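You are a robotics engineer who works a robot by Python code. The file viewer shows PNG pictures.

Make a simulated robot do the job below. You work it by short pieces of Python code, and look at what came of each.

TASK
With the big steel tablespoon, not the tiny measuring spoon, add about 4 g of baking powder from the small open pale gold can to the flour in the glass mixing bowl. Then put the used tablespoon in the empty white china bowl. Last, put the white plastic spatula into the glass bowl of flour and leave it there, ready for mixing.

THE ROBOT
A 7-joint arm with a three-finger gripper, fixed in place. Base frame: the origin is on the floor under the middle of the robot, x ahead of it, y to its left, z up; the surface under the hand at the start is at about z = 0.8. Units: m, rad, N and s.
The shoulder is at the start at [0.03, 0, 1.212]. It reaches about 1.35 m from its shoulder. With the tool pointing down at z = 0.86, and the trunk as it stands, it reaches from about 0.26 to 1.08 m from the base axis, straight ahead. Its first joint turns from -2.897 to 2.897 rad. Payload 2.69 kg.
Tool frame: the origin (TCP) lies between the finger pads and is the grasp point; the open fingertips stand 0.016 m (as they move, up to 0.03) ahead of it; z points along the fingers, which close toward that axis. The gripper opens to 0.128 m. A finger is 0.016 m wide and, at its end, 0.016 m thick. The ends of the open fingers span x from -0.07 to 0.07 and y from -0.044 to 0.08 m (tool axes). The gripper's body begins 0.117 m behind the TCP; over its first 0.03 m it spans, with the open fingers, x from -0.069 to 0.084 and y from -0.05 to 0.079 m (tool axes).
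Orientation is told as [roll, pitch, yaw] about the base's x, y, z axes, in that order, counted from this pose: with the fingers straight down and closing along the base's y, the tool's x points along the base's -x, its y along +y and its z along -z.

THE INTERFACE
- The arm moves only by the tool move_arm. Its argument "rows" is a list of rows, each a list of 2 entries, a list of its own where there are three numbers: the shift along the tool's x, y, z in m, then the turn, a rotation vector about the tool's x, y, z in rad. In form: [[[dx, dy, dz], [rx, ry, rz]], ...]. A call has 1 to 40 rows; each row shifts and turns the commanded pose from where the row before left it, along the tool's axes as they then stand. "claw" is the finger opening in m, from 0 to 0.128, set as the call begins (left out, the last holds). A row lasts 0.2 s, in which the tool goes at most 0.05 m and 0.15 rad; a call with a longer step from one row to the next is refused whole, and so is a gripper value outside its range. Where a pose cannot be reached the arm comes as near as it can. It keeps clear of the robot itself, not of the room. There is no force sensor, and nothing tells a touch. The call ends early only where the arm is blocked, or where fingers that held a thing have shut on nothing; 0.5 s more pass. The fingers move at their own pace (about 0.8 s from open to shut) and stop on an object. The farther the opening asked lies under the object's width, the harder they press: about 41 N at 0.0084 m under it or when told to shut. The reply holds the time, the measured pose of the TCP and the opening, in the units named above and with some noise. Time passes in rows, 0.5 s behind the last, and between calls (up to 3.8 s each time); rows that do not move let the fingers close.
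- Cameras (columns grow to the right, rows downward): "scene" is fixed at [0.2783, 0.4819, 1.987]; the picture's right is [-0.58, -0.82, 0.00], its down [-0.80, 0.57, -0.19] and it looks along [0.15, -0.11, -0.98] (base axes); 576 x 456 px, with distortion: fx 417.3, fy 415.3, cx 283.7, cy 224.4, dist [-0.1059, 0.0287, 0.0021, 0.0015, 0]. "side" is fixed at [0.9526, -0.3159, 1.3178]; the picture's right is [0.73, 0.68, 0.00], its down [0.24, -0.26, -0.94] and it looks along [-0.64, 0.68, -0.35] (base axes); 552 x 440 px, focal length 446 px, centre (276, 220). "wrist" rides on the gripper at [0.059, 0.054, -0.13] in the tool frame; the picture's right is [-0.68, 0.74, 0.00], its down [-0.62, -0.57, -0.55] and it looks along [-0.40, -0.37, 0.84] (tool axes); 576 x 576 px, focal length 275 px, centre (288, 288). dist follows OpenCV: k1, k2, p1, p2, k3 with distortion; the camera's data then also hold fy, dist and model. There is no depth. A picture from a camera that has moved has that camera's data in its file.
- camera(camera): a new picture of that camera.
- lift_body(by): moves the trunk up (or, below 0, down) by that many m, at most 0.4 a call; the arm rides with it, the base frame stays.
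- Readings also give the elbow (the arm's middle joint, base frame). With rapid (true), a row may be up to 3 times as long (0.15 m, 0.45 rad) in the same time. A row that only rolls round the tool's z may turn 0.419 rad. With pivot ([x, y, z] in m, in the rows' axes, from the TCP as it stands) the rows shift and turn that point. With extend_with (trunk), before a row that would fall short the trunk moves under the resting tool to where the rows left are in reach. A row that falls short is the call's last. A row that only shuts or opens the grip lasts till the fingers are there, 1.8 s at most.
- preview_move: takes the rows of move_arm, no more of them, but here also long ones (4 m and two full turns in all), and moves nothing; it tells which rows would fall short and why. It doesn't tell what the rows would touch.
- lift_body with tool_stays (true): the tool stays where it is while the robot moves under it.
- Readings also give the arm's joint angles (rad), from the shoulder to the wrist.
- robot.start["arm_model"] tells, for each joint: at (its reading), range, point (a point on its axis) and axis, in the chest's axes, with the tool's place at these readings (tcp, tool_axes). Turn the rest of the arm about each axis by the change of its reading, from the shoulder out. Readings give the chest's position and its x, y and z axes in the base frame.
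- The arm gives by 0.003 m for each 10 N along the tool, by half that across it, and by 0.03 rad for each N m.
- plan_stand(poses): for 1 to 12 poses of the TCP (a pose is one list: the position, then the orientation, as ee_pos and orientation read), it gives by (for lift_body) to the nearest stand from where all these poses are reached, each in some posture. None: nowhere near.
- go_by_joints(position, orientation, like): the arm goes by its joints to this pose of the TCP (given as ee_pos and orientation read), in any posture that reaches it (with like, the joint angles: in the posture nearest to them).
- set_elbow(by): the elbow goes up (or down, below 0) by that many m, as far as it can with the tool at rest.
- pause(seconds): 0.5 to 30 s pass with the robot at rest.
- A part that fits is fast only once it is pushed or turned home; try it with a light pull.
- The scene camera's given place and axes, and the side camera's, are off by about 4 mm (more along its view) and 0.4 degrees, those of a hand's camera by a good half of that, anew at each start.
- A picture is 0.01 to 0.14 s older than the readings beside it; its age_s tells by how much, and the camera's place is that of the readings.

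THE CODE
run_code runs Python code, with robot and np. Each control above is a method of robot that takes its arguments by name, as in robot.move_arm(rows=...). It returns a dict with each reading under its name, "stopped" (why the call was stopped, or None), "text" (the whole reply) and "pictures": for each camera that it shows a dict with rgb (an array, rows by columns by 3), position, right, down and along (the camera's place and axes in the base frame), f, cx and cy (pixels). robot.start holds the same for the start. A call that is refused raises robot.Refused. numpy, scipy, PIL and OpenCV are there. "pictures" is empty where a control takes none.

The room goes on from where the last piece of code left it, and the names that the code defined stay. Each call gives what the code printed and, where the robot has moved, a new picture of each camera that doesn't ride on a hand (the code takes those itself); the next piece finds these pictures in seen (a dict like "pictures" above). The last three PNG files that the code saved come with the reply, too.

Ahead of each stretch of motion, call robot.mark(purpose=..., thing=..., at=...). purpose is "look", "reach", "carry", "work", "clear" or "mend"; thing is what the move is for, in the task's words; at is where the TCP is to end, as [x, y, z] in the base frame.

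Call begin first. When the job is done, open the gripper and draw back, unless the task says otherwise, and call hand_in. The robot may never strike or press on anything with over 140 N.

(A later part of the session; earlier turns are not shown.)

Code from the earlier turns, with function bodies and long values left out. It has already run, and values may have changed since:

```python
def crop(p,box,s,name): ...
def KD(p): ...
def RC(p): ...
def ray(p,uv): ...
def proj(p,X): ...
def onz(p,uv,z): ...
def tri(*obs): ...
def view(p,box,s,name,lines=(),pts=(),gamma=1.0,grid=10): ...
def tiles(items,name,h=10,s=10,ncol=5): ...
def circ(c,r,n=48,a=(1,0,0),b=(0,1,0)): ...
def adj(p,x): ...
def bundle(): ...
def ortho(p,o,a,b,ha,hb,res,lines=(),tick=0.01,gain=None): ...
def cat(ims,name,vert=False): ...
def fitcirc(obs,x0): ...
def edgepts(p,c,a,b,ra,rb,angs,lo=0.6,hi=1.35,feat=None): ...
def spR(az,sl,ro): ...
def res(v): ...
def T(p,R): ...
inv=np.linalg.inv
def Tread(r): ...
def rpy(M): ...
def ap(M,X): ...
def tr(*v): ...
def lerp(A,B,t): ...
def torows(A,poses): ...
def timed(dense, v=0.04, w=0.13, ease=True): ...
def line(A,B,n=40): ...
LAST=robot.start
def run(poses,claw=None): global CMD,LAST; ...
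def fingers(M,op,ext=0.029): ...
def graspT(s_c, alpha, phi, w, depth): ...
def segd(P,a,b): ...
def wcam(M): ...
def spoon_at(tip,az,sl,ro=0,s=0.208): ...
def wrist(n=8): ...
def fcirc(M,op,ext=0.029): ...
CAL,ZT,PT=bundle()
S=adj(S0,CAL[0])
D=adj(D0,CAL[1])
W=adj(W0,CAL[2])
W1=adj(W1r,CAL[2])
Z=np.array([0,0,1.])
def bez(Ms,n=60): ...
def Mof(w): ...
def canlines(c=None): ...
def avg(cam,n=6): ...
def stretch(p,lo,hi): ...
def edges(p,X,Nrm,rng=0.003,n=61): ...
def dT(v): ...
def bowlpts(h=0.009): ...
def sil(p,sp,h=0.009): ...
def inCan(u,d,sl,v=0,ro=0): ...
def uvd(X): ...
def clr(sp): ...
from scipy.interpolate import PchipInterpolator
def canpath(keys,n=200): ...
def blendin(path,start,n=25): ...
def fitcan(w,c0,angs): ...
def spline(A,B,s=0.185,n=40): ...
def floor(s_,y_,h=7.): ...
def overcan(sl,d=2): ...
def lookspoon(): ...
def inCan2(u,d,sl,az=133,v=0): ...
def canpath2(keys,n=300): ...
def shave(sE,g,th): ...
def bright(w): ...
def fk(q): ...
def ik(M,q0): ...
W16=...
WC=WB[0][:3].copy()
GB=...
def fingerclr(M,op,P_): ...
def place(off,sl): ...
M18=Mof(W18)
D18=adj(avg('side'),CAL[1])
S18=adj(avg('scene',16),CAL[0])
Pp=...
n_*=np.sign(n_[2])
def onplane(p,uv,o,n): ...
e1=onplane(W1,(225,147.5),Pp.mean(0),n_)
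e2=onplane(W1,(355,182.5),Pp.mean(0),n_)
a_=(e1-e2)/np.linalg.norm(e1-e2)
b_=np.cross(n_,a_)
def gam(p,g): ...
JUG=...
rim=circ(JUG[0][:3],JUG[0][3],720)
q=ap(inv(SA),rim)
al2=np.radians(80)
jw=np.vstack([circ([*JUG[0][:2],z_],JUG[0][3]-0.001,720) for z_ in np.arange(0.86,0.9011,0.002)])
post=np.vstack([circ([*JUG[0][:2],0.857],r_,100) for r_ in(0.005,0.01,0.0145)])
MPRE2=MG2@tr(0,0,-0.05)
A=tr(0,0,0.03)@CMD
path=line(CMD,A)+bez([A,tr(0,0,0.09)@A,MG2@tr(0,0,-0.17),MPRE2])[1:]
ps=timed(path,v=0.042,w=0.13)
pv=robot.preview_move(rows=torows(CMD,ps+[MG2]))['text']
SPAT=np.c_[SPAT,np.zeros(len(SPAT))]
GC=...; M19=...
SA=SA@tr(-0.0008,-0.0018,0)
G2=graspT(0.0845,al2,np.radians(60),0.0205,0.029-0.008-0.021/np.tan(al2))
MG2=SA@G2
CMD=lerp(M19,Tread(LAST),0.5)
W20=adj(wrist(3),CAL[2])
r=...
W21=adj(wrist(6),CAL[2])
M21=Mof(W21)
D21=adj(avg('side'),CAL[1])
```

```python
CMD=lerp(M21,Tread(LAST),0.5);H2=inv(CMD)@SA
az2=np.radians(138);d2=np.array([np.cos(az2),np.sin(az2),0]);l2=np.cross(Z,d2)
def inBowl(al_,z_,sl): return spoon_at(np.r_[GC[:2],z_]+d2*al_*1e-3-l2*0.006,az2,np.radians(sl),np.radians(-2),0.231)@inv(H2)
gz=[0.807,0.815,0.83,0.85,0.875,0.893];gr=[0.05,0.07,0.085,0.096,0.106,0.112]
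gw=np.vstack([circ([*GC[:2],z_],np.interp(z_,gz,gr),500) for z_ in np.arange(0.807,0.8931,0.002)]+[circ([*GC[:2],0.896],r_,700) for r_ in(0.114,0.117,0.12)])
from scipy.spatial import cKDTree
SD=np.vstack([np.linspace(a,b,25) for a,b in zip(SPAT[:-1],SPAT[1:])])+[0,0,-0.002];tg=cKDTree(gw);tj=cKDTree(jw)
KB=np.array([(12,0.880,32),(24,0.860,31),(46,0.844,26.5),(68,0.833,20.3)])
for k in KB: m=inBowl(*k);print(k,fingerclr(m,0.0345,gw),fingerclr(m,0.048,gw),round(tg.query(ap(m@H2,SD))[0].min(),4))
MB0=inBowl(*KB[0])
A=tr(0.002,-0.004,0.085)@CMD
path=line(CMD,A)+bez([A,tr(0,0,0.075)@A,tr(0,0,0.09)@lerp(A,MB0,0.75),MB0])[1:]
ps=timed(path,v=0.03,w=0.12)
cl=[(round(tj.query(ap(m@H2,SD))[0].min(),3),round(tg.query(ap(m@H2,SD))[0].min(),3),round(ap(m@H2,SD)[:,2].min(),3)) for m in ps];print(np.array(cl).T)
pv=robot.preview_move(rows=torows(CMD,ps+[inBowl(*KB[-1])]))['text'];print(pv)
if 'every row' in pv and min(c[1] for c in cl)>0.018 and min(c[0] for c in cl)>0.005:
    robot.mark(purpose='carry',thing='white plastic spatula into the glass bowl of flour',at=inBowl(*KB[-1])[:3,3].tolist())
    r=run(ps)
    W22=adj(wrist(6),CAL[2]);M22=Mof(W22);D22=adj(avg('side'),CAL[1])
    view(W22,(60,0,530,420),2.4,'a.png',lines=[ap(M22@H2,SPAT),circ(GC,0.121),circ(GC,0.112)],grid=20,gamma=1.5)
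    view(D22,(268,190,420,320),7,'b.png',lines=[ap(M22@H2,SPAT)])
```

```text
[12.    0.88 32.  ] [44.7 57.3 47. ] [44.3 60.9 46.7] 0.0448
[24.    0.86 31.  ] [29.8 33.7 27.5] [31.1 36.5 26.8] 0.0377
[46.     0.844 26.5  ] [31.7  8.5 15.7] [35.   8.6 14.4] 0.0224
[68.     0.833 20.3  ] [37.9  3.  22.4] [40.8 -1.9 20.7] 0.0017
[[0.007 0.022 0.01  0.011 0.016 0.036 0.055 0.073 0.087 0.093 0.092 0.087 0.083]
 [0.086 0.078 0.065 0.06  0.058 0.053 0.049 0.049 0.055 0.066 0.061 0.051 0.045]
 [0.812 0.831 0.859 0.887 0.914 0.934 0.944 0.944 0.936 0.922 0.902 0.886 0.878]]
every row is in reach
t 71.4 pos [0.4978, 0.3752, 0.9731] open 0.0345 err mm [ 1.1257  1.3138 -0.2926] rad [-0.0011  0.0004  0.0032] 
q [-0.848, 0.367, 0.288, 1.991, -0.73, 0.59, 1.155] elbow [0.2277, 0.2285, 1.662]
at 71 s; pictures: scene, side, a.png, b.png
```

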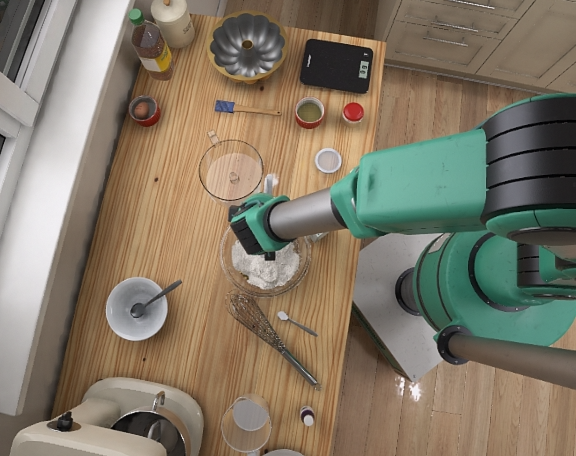

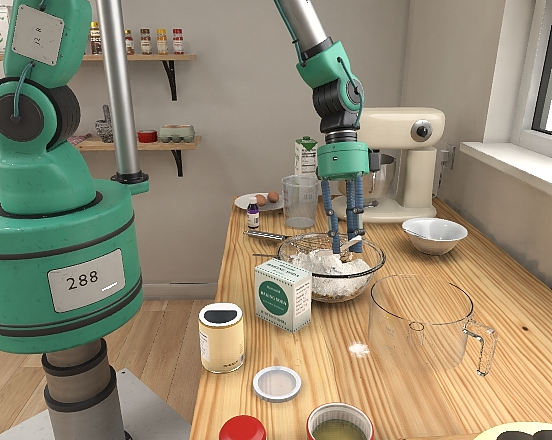

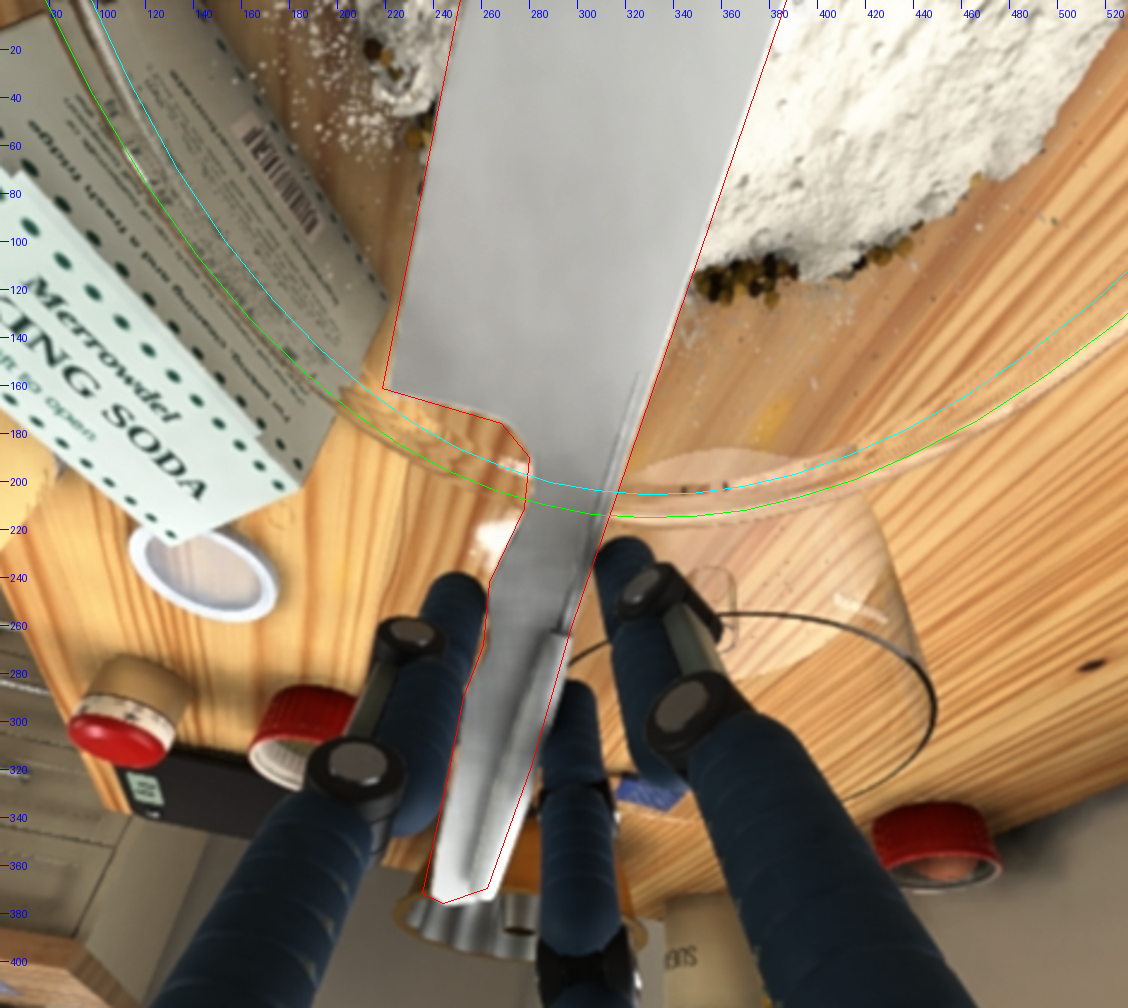

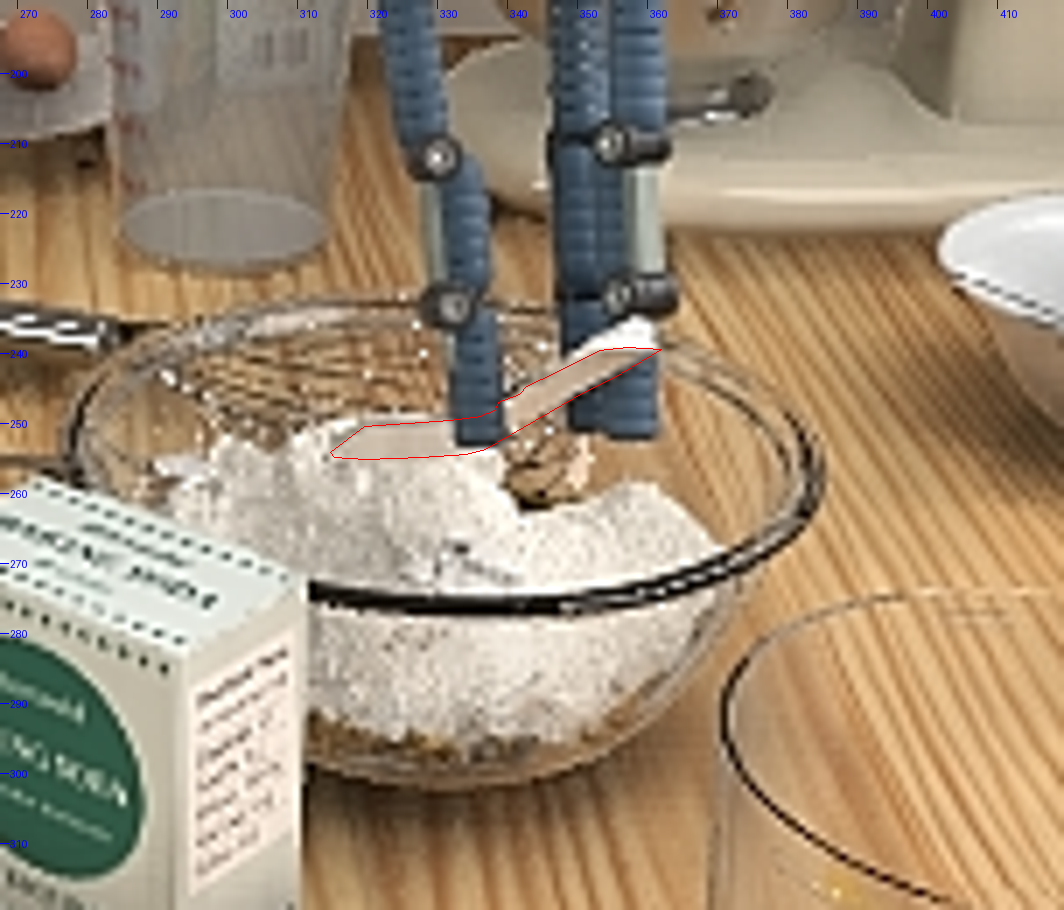

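```python
CMD=lerp(M22,Tread(LAST),0.5)
KB=np.array([(12,0.880,32),(24,0.860,31),(47,0.845,27),(71,0.834,22)])
c=np.r_[0,np.cumsum(np.hypot(np.diff(KB[:,0]),np.diff(KB[:,1])*1000))]
path=[inBowl(*k) for k in PchipInterpolator(c,KB)(np.linspace(0,c[-1],100))]
ps=timed(blendin(path,CMD),v=0.011,w=0.05)
fc=min(fingerclr(m,0.0345,gw).min() for m in ps);print(len(ps),fc,fingerclr(ps[-1],0.044,gw),tg.query(ap(ps[-1]@H2,SD))[0].min())
if fc>3:
    r=run(ps)
    W23=adj(wrist(6),CAL[2]);M23=Mof(W23);D23=adj(avg('side'),CAL[1])
    view(W23,(60,0,530,420),2.4,'a.png',lines=[ap(M23@H2,SPAT),circ(GC,0.121),circ(GC,0.112)],grid=20,gamma=1.5)
    view(D23,(268,190,420,320),7,'b.png',lines=[ap(M23@H2,SPAT),circ(GC,0.121)])
    print(fingerclr(M23,0.044,gw))
```

```text
10 5.3 [44.9  4.9 27.1] 0.009484016755027504
t 73.9 pos [0.4675, 0.403, 0.9049] open 0.0345 err mm [-0.7751 -1.372   1.0527] rad [-0.0012  0.0016 -0.0012] 
q [-0.841, 0.45, 0.305, 1.983, -0.525, 0.421, 0.997] elbow [0.2586, 0.2537, 1.6305]
[41.9  2.2 25.2]
at 81 s; pictures: scene, side, a.png, b.png
```

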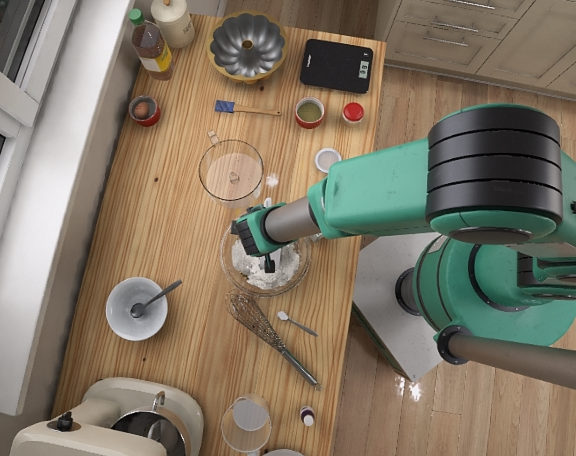

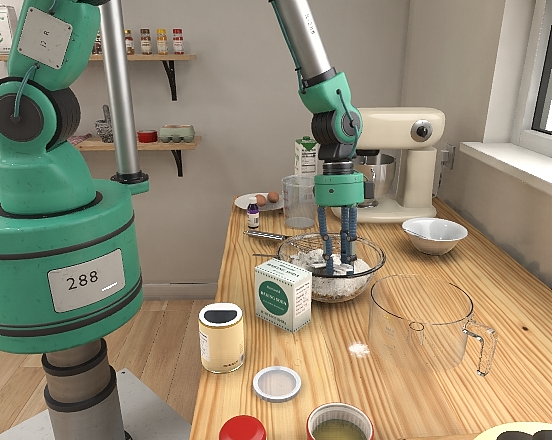

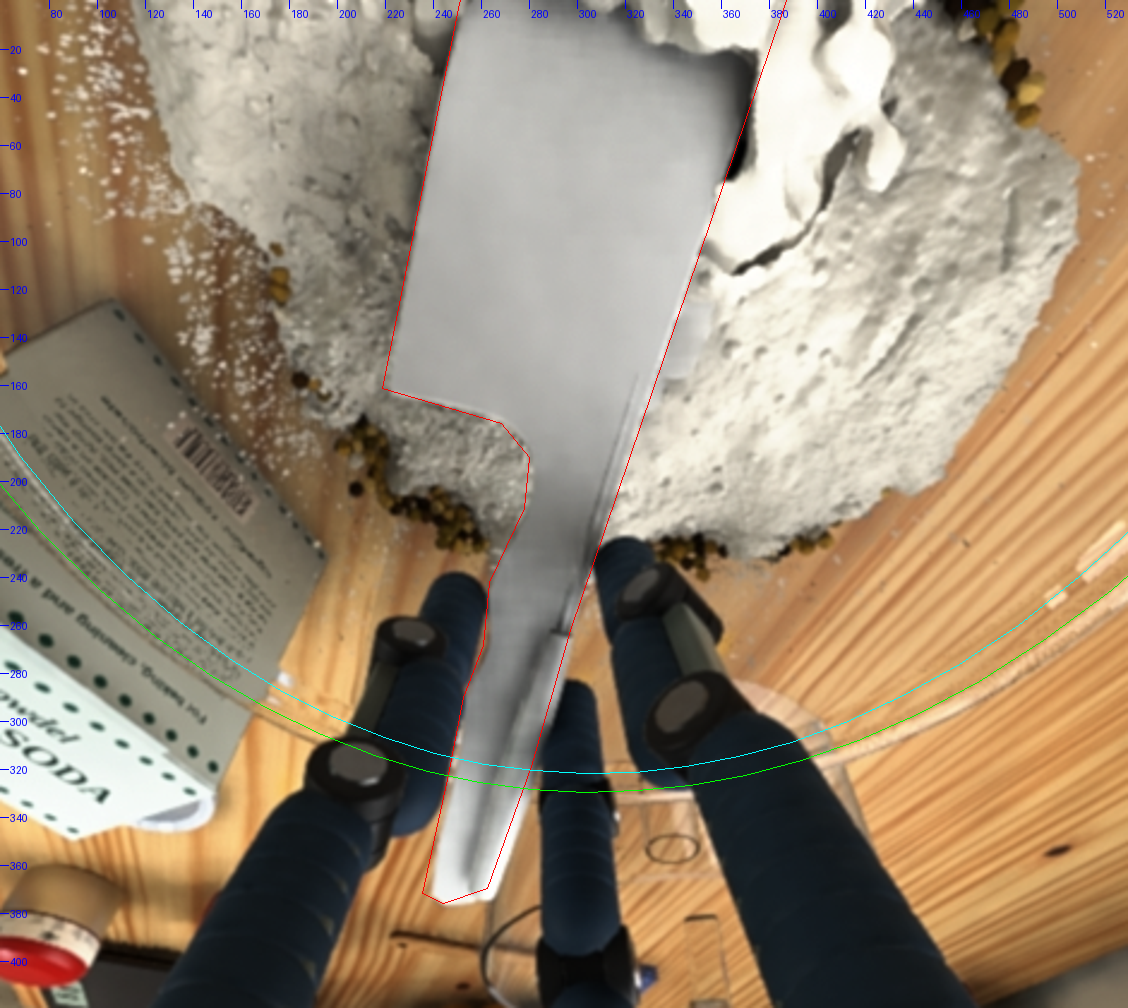

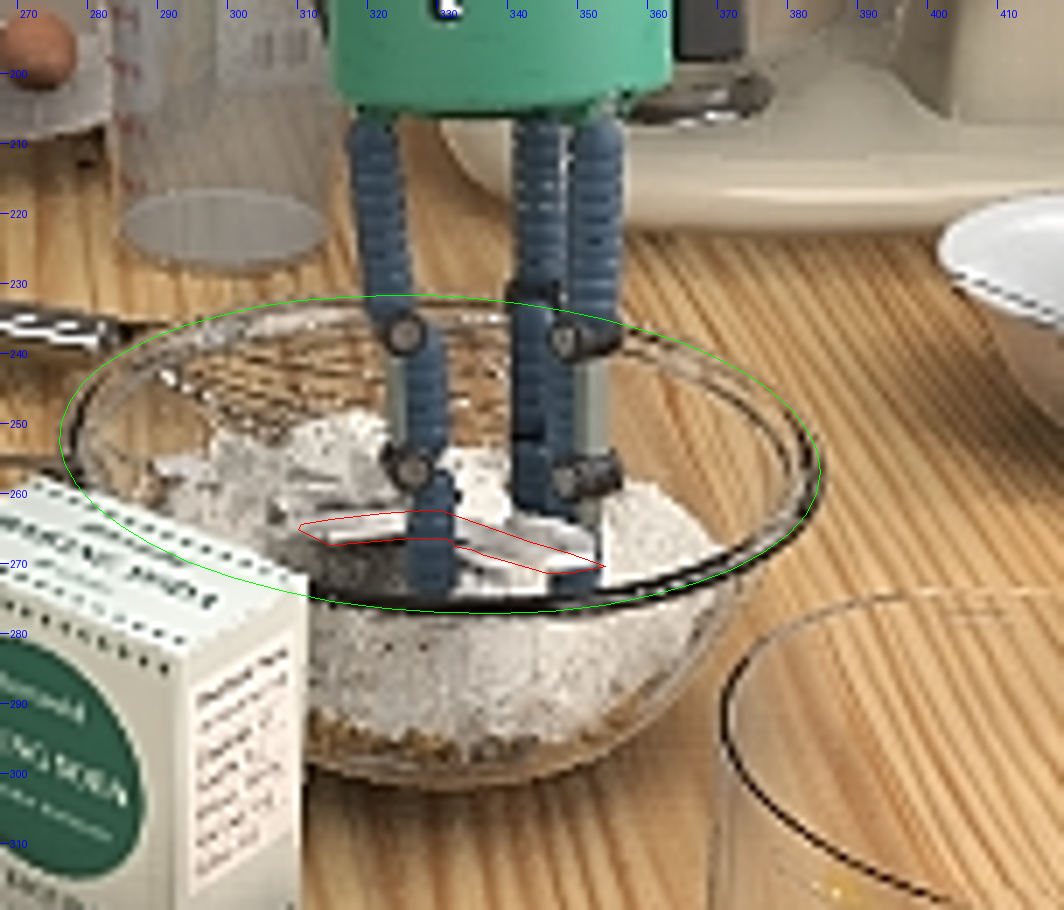

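```python
CMD=lerp(M23,Tread(LAST),0.5)
U1=CMD@tr(0,0,-0.05);U2=tr(0.03,-0.03,0.12)@U1
robot.mark(purpose='clear',thing='white plastic spatula in the glass bowl',at=U2[:3,3].tolist())
r=run([CMD]*3+timed(line(CMD,U1),v=0.025),claw=0.043)
W24=adj(wrist(2),CAL[2])
view(W24,(60,0,530,420),2.2,'a.png',grid=20,gamma=1.5)
if not r['stopped']:
    r=run(timed(line(CMD,U2),v=0.04),claw=0.128)
D25=adj(avg('side'),CAL[1]);S25=adj(avg('scene'),CAL[0]);W25=adj(wrist(4),CAL[2])
view(D25,(185,195,500,410),4,'b.png',lines=[circ(GC,0.121),circ(WC,0.0858),rim],grid=20)
view(W25,(0,0,576,576),2,'c.png',grid=20)
```

```text
t 83.4 pos [0.4575, 0.4082, 0.9543] open 0.0431 err mm [ 2.3152 -0.1285 -0.4878] rad [ 0.0051 -0.0033 -0.0009] 
q [-0.864, 0.382, 0.272, 2.009, -0.464, 0.492, 0.949] elbow [0.2269, 0.2337, 1.6564]
t 85.5 pos [0.4877, 0.3806, 1.0747] open 0.1277 err mm [ 1.2835  1.9948 -1.1099] rad [ 0.0052  0.0008 -0.0006] 
q [-0.791, 0.243, 0.183, 2.025, -0.337, 0.679, 0.723] elbow [0.1849, 0.1567, 1.7133]
at 87 s; pictures: scene, side, a.png, b.png, c.png
```

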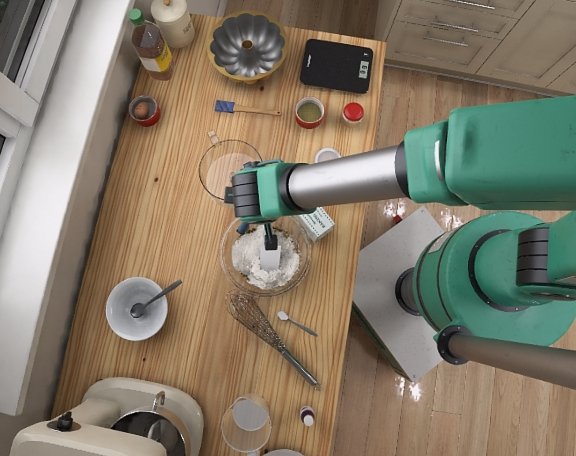

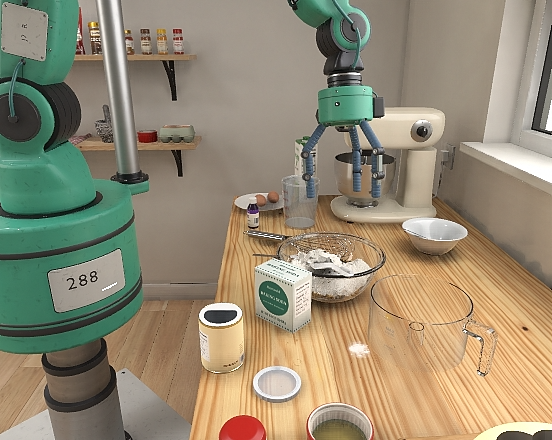

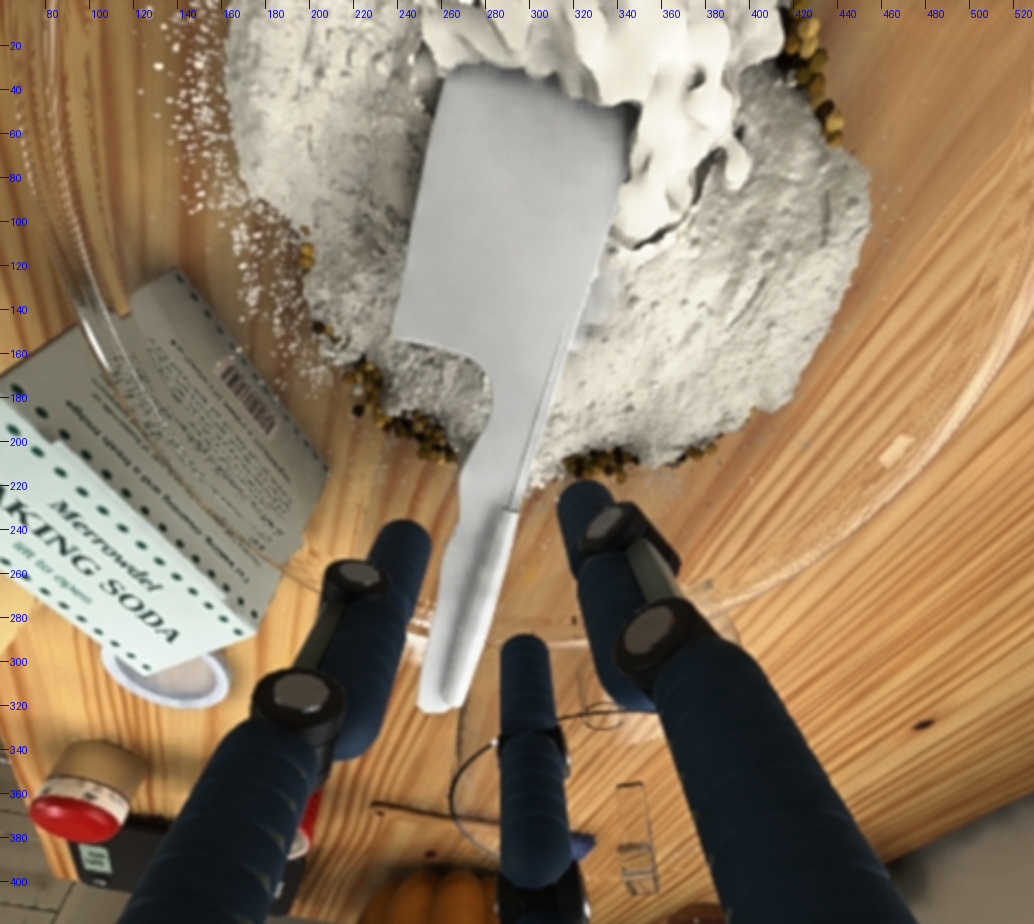

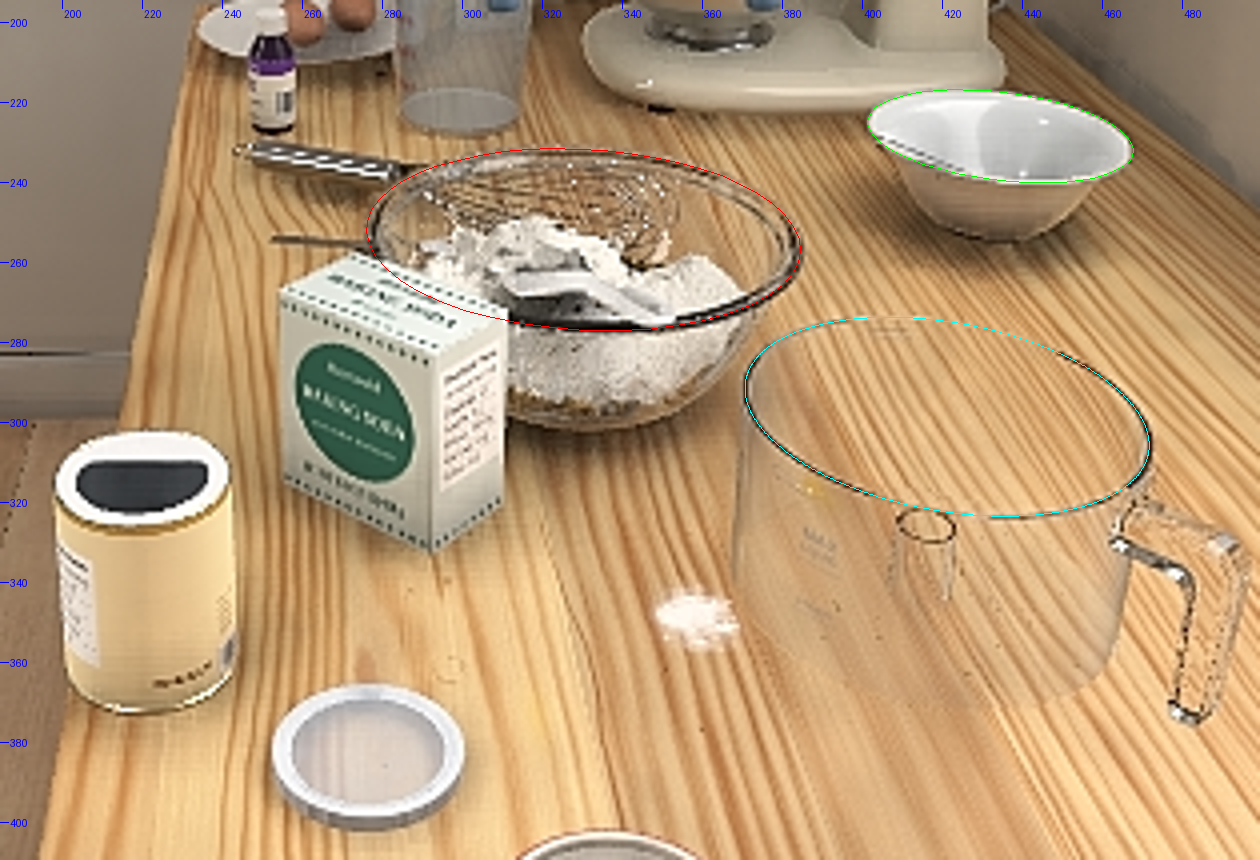

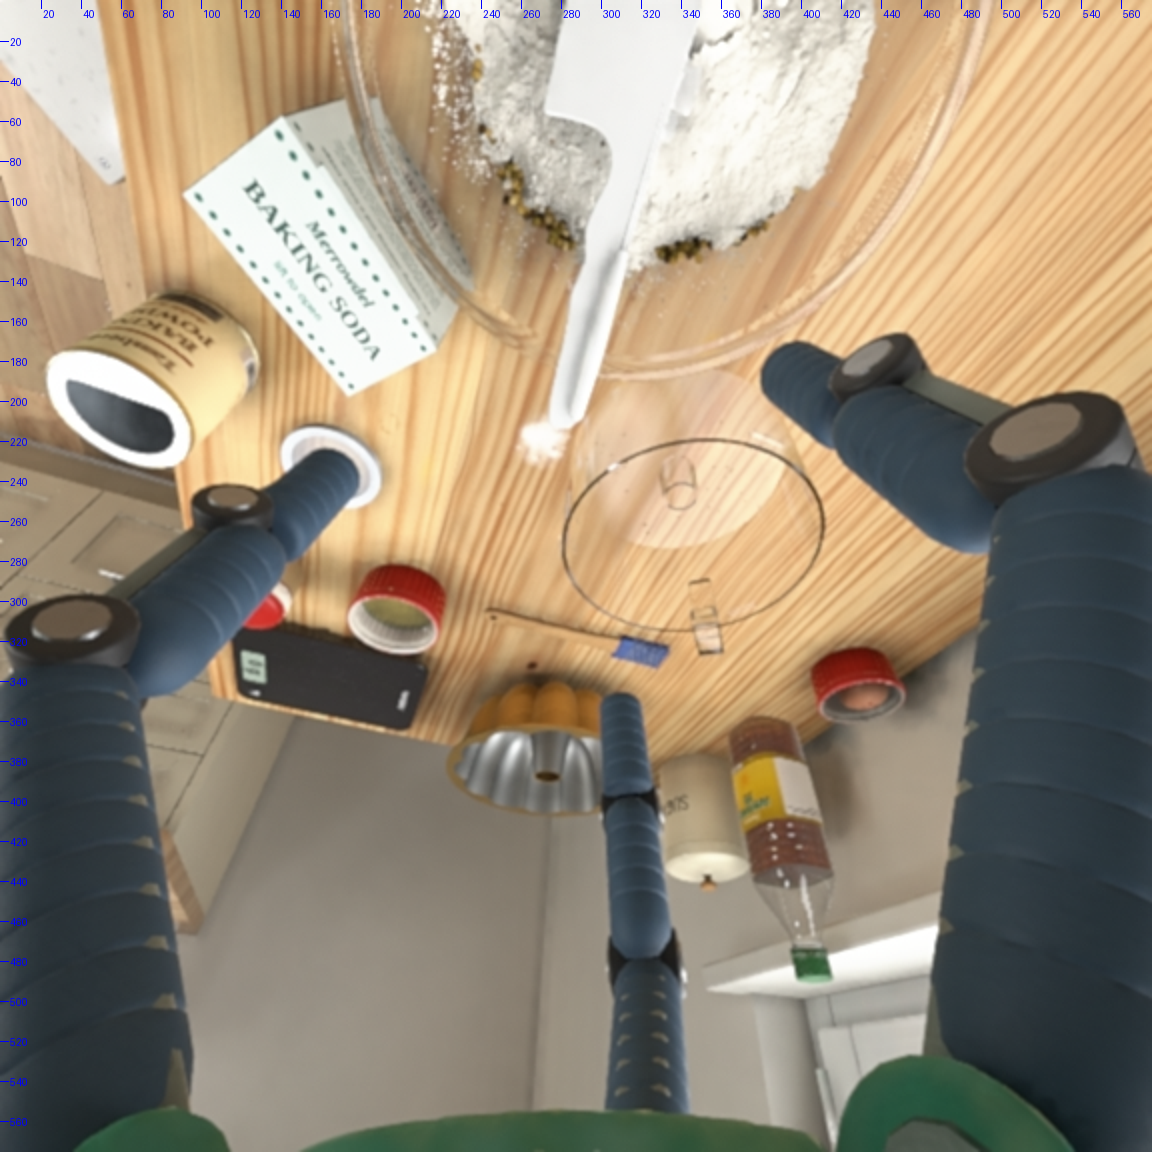

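Request:
hand_in()

```text
Handed in.
```

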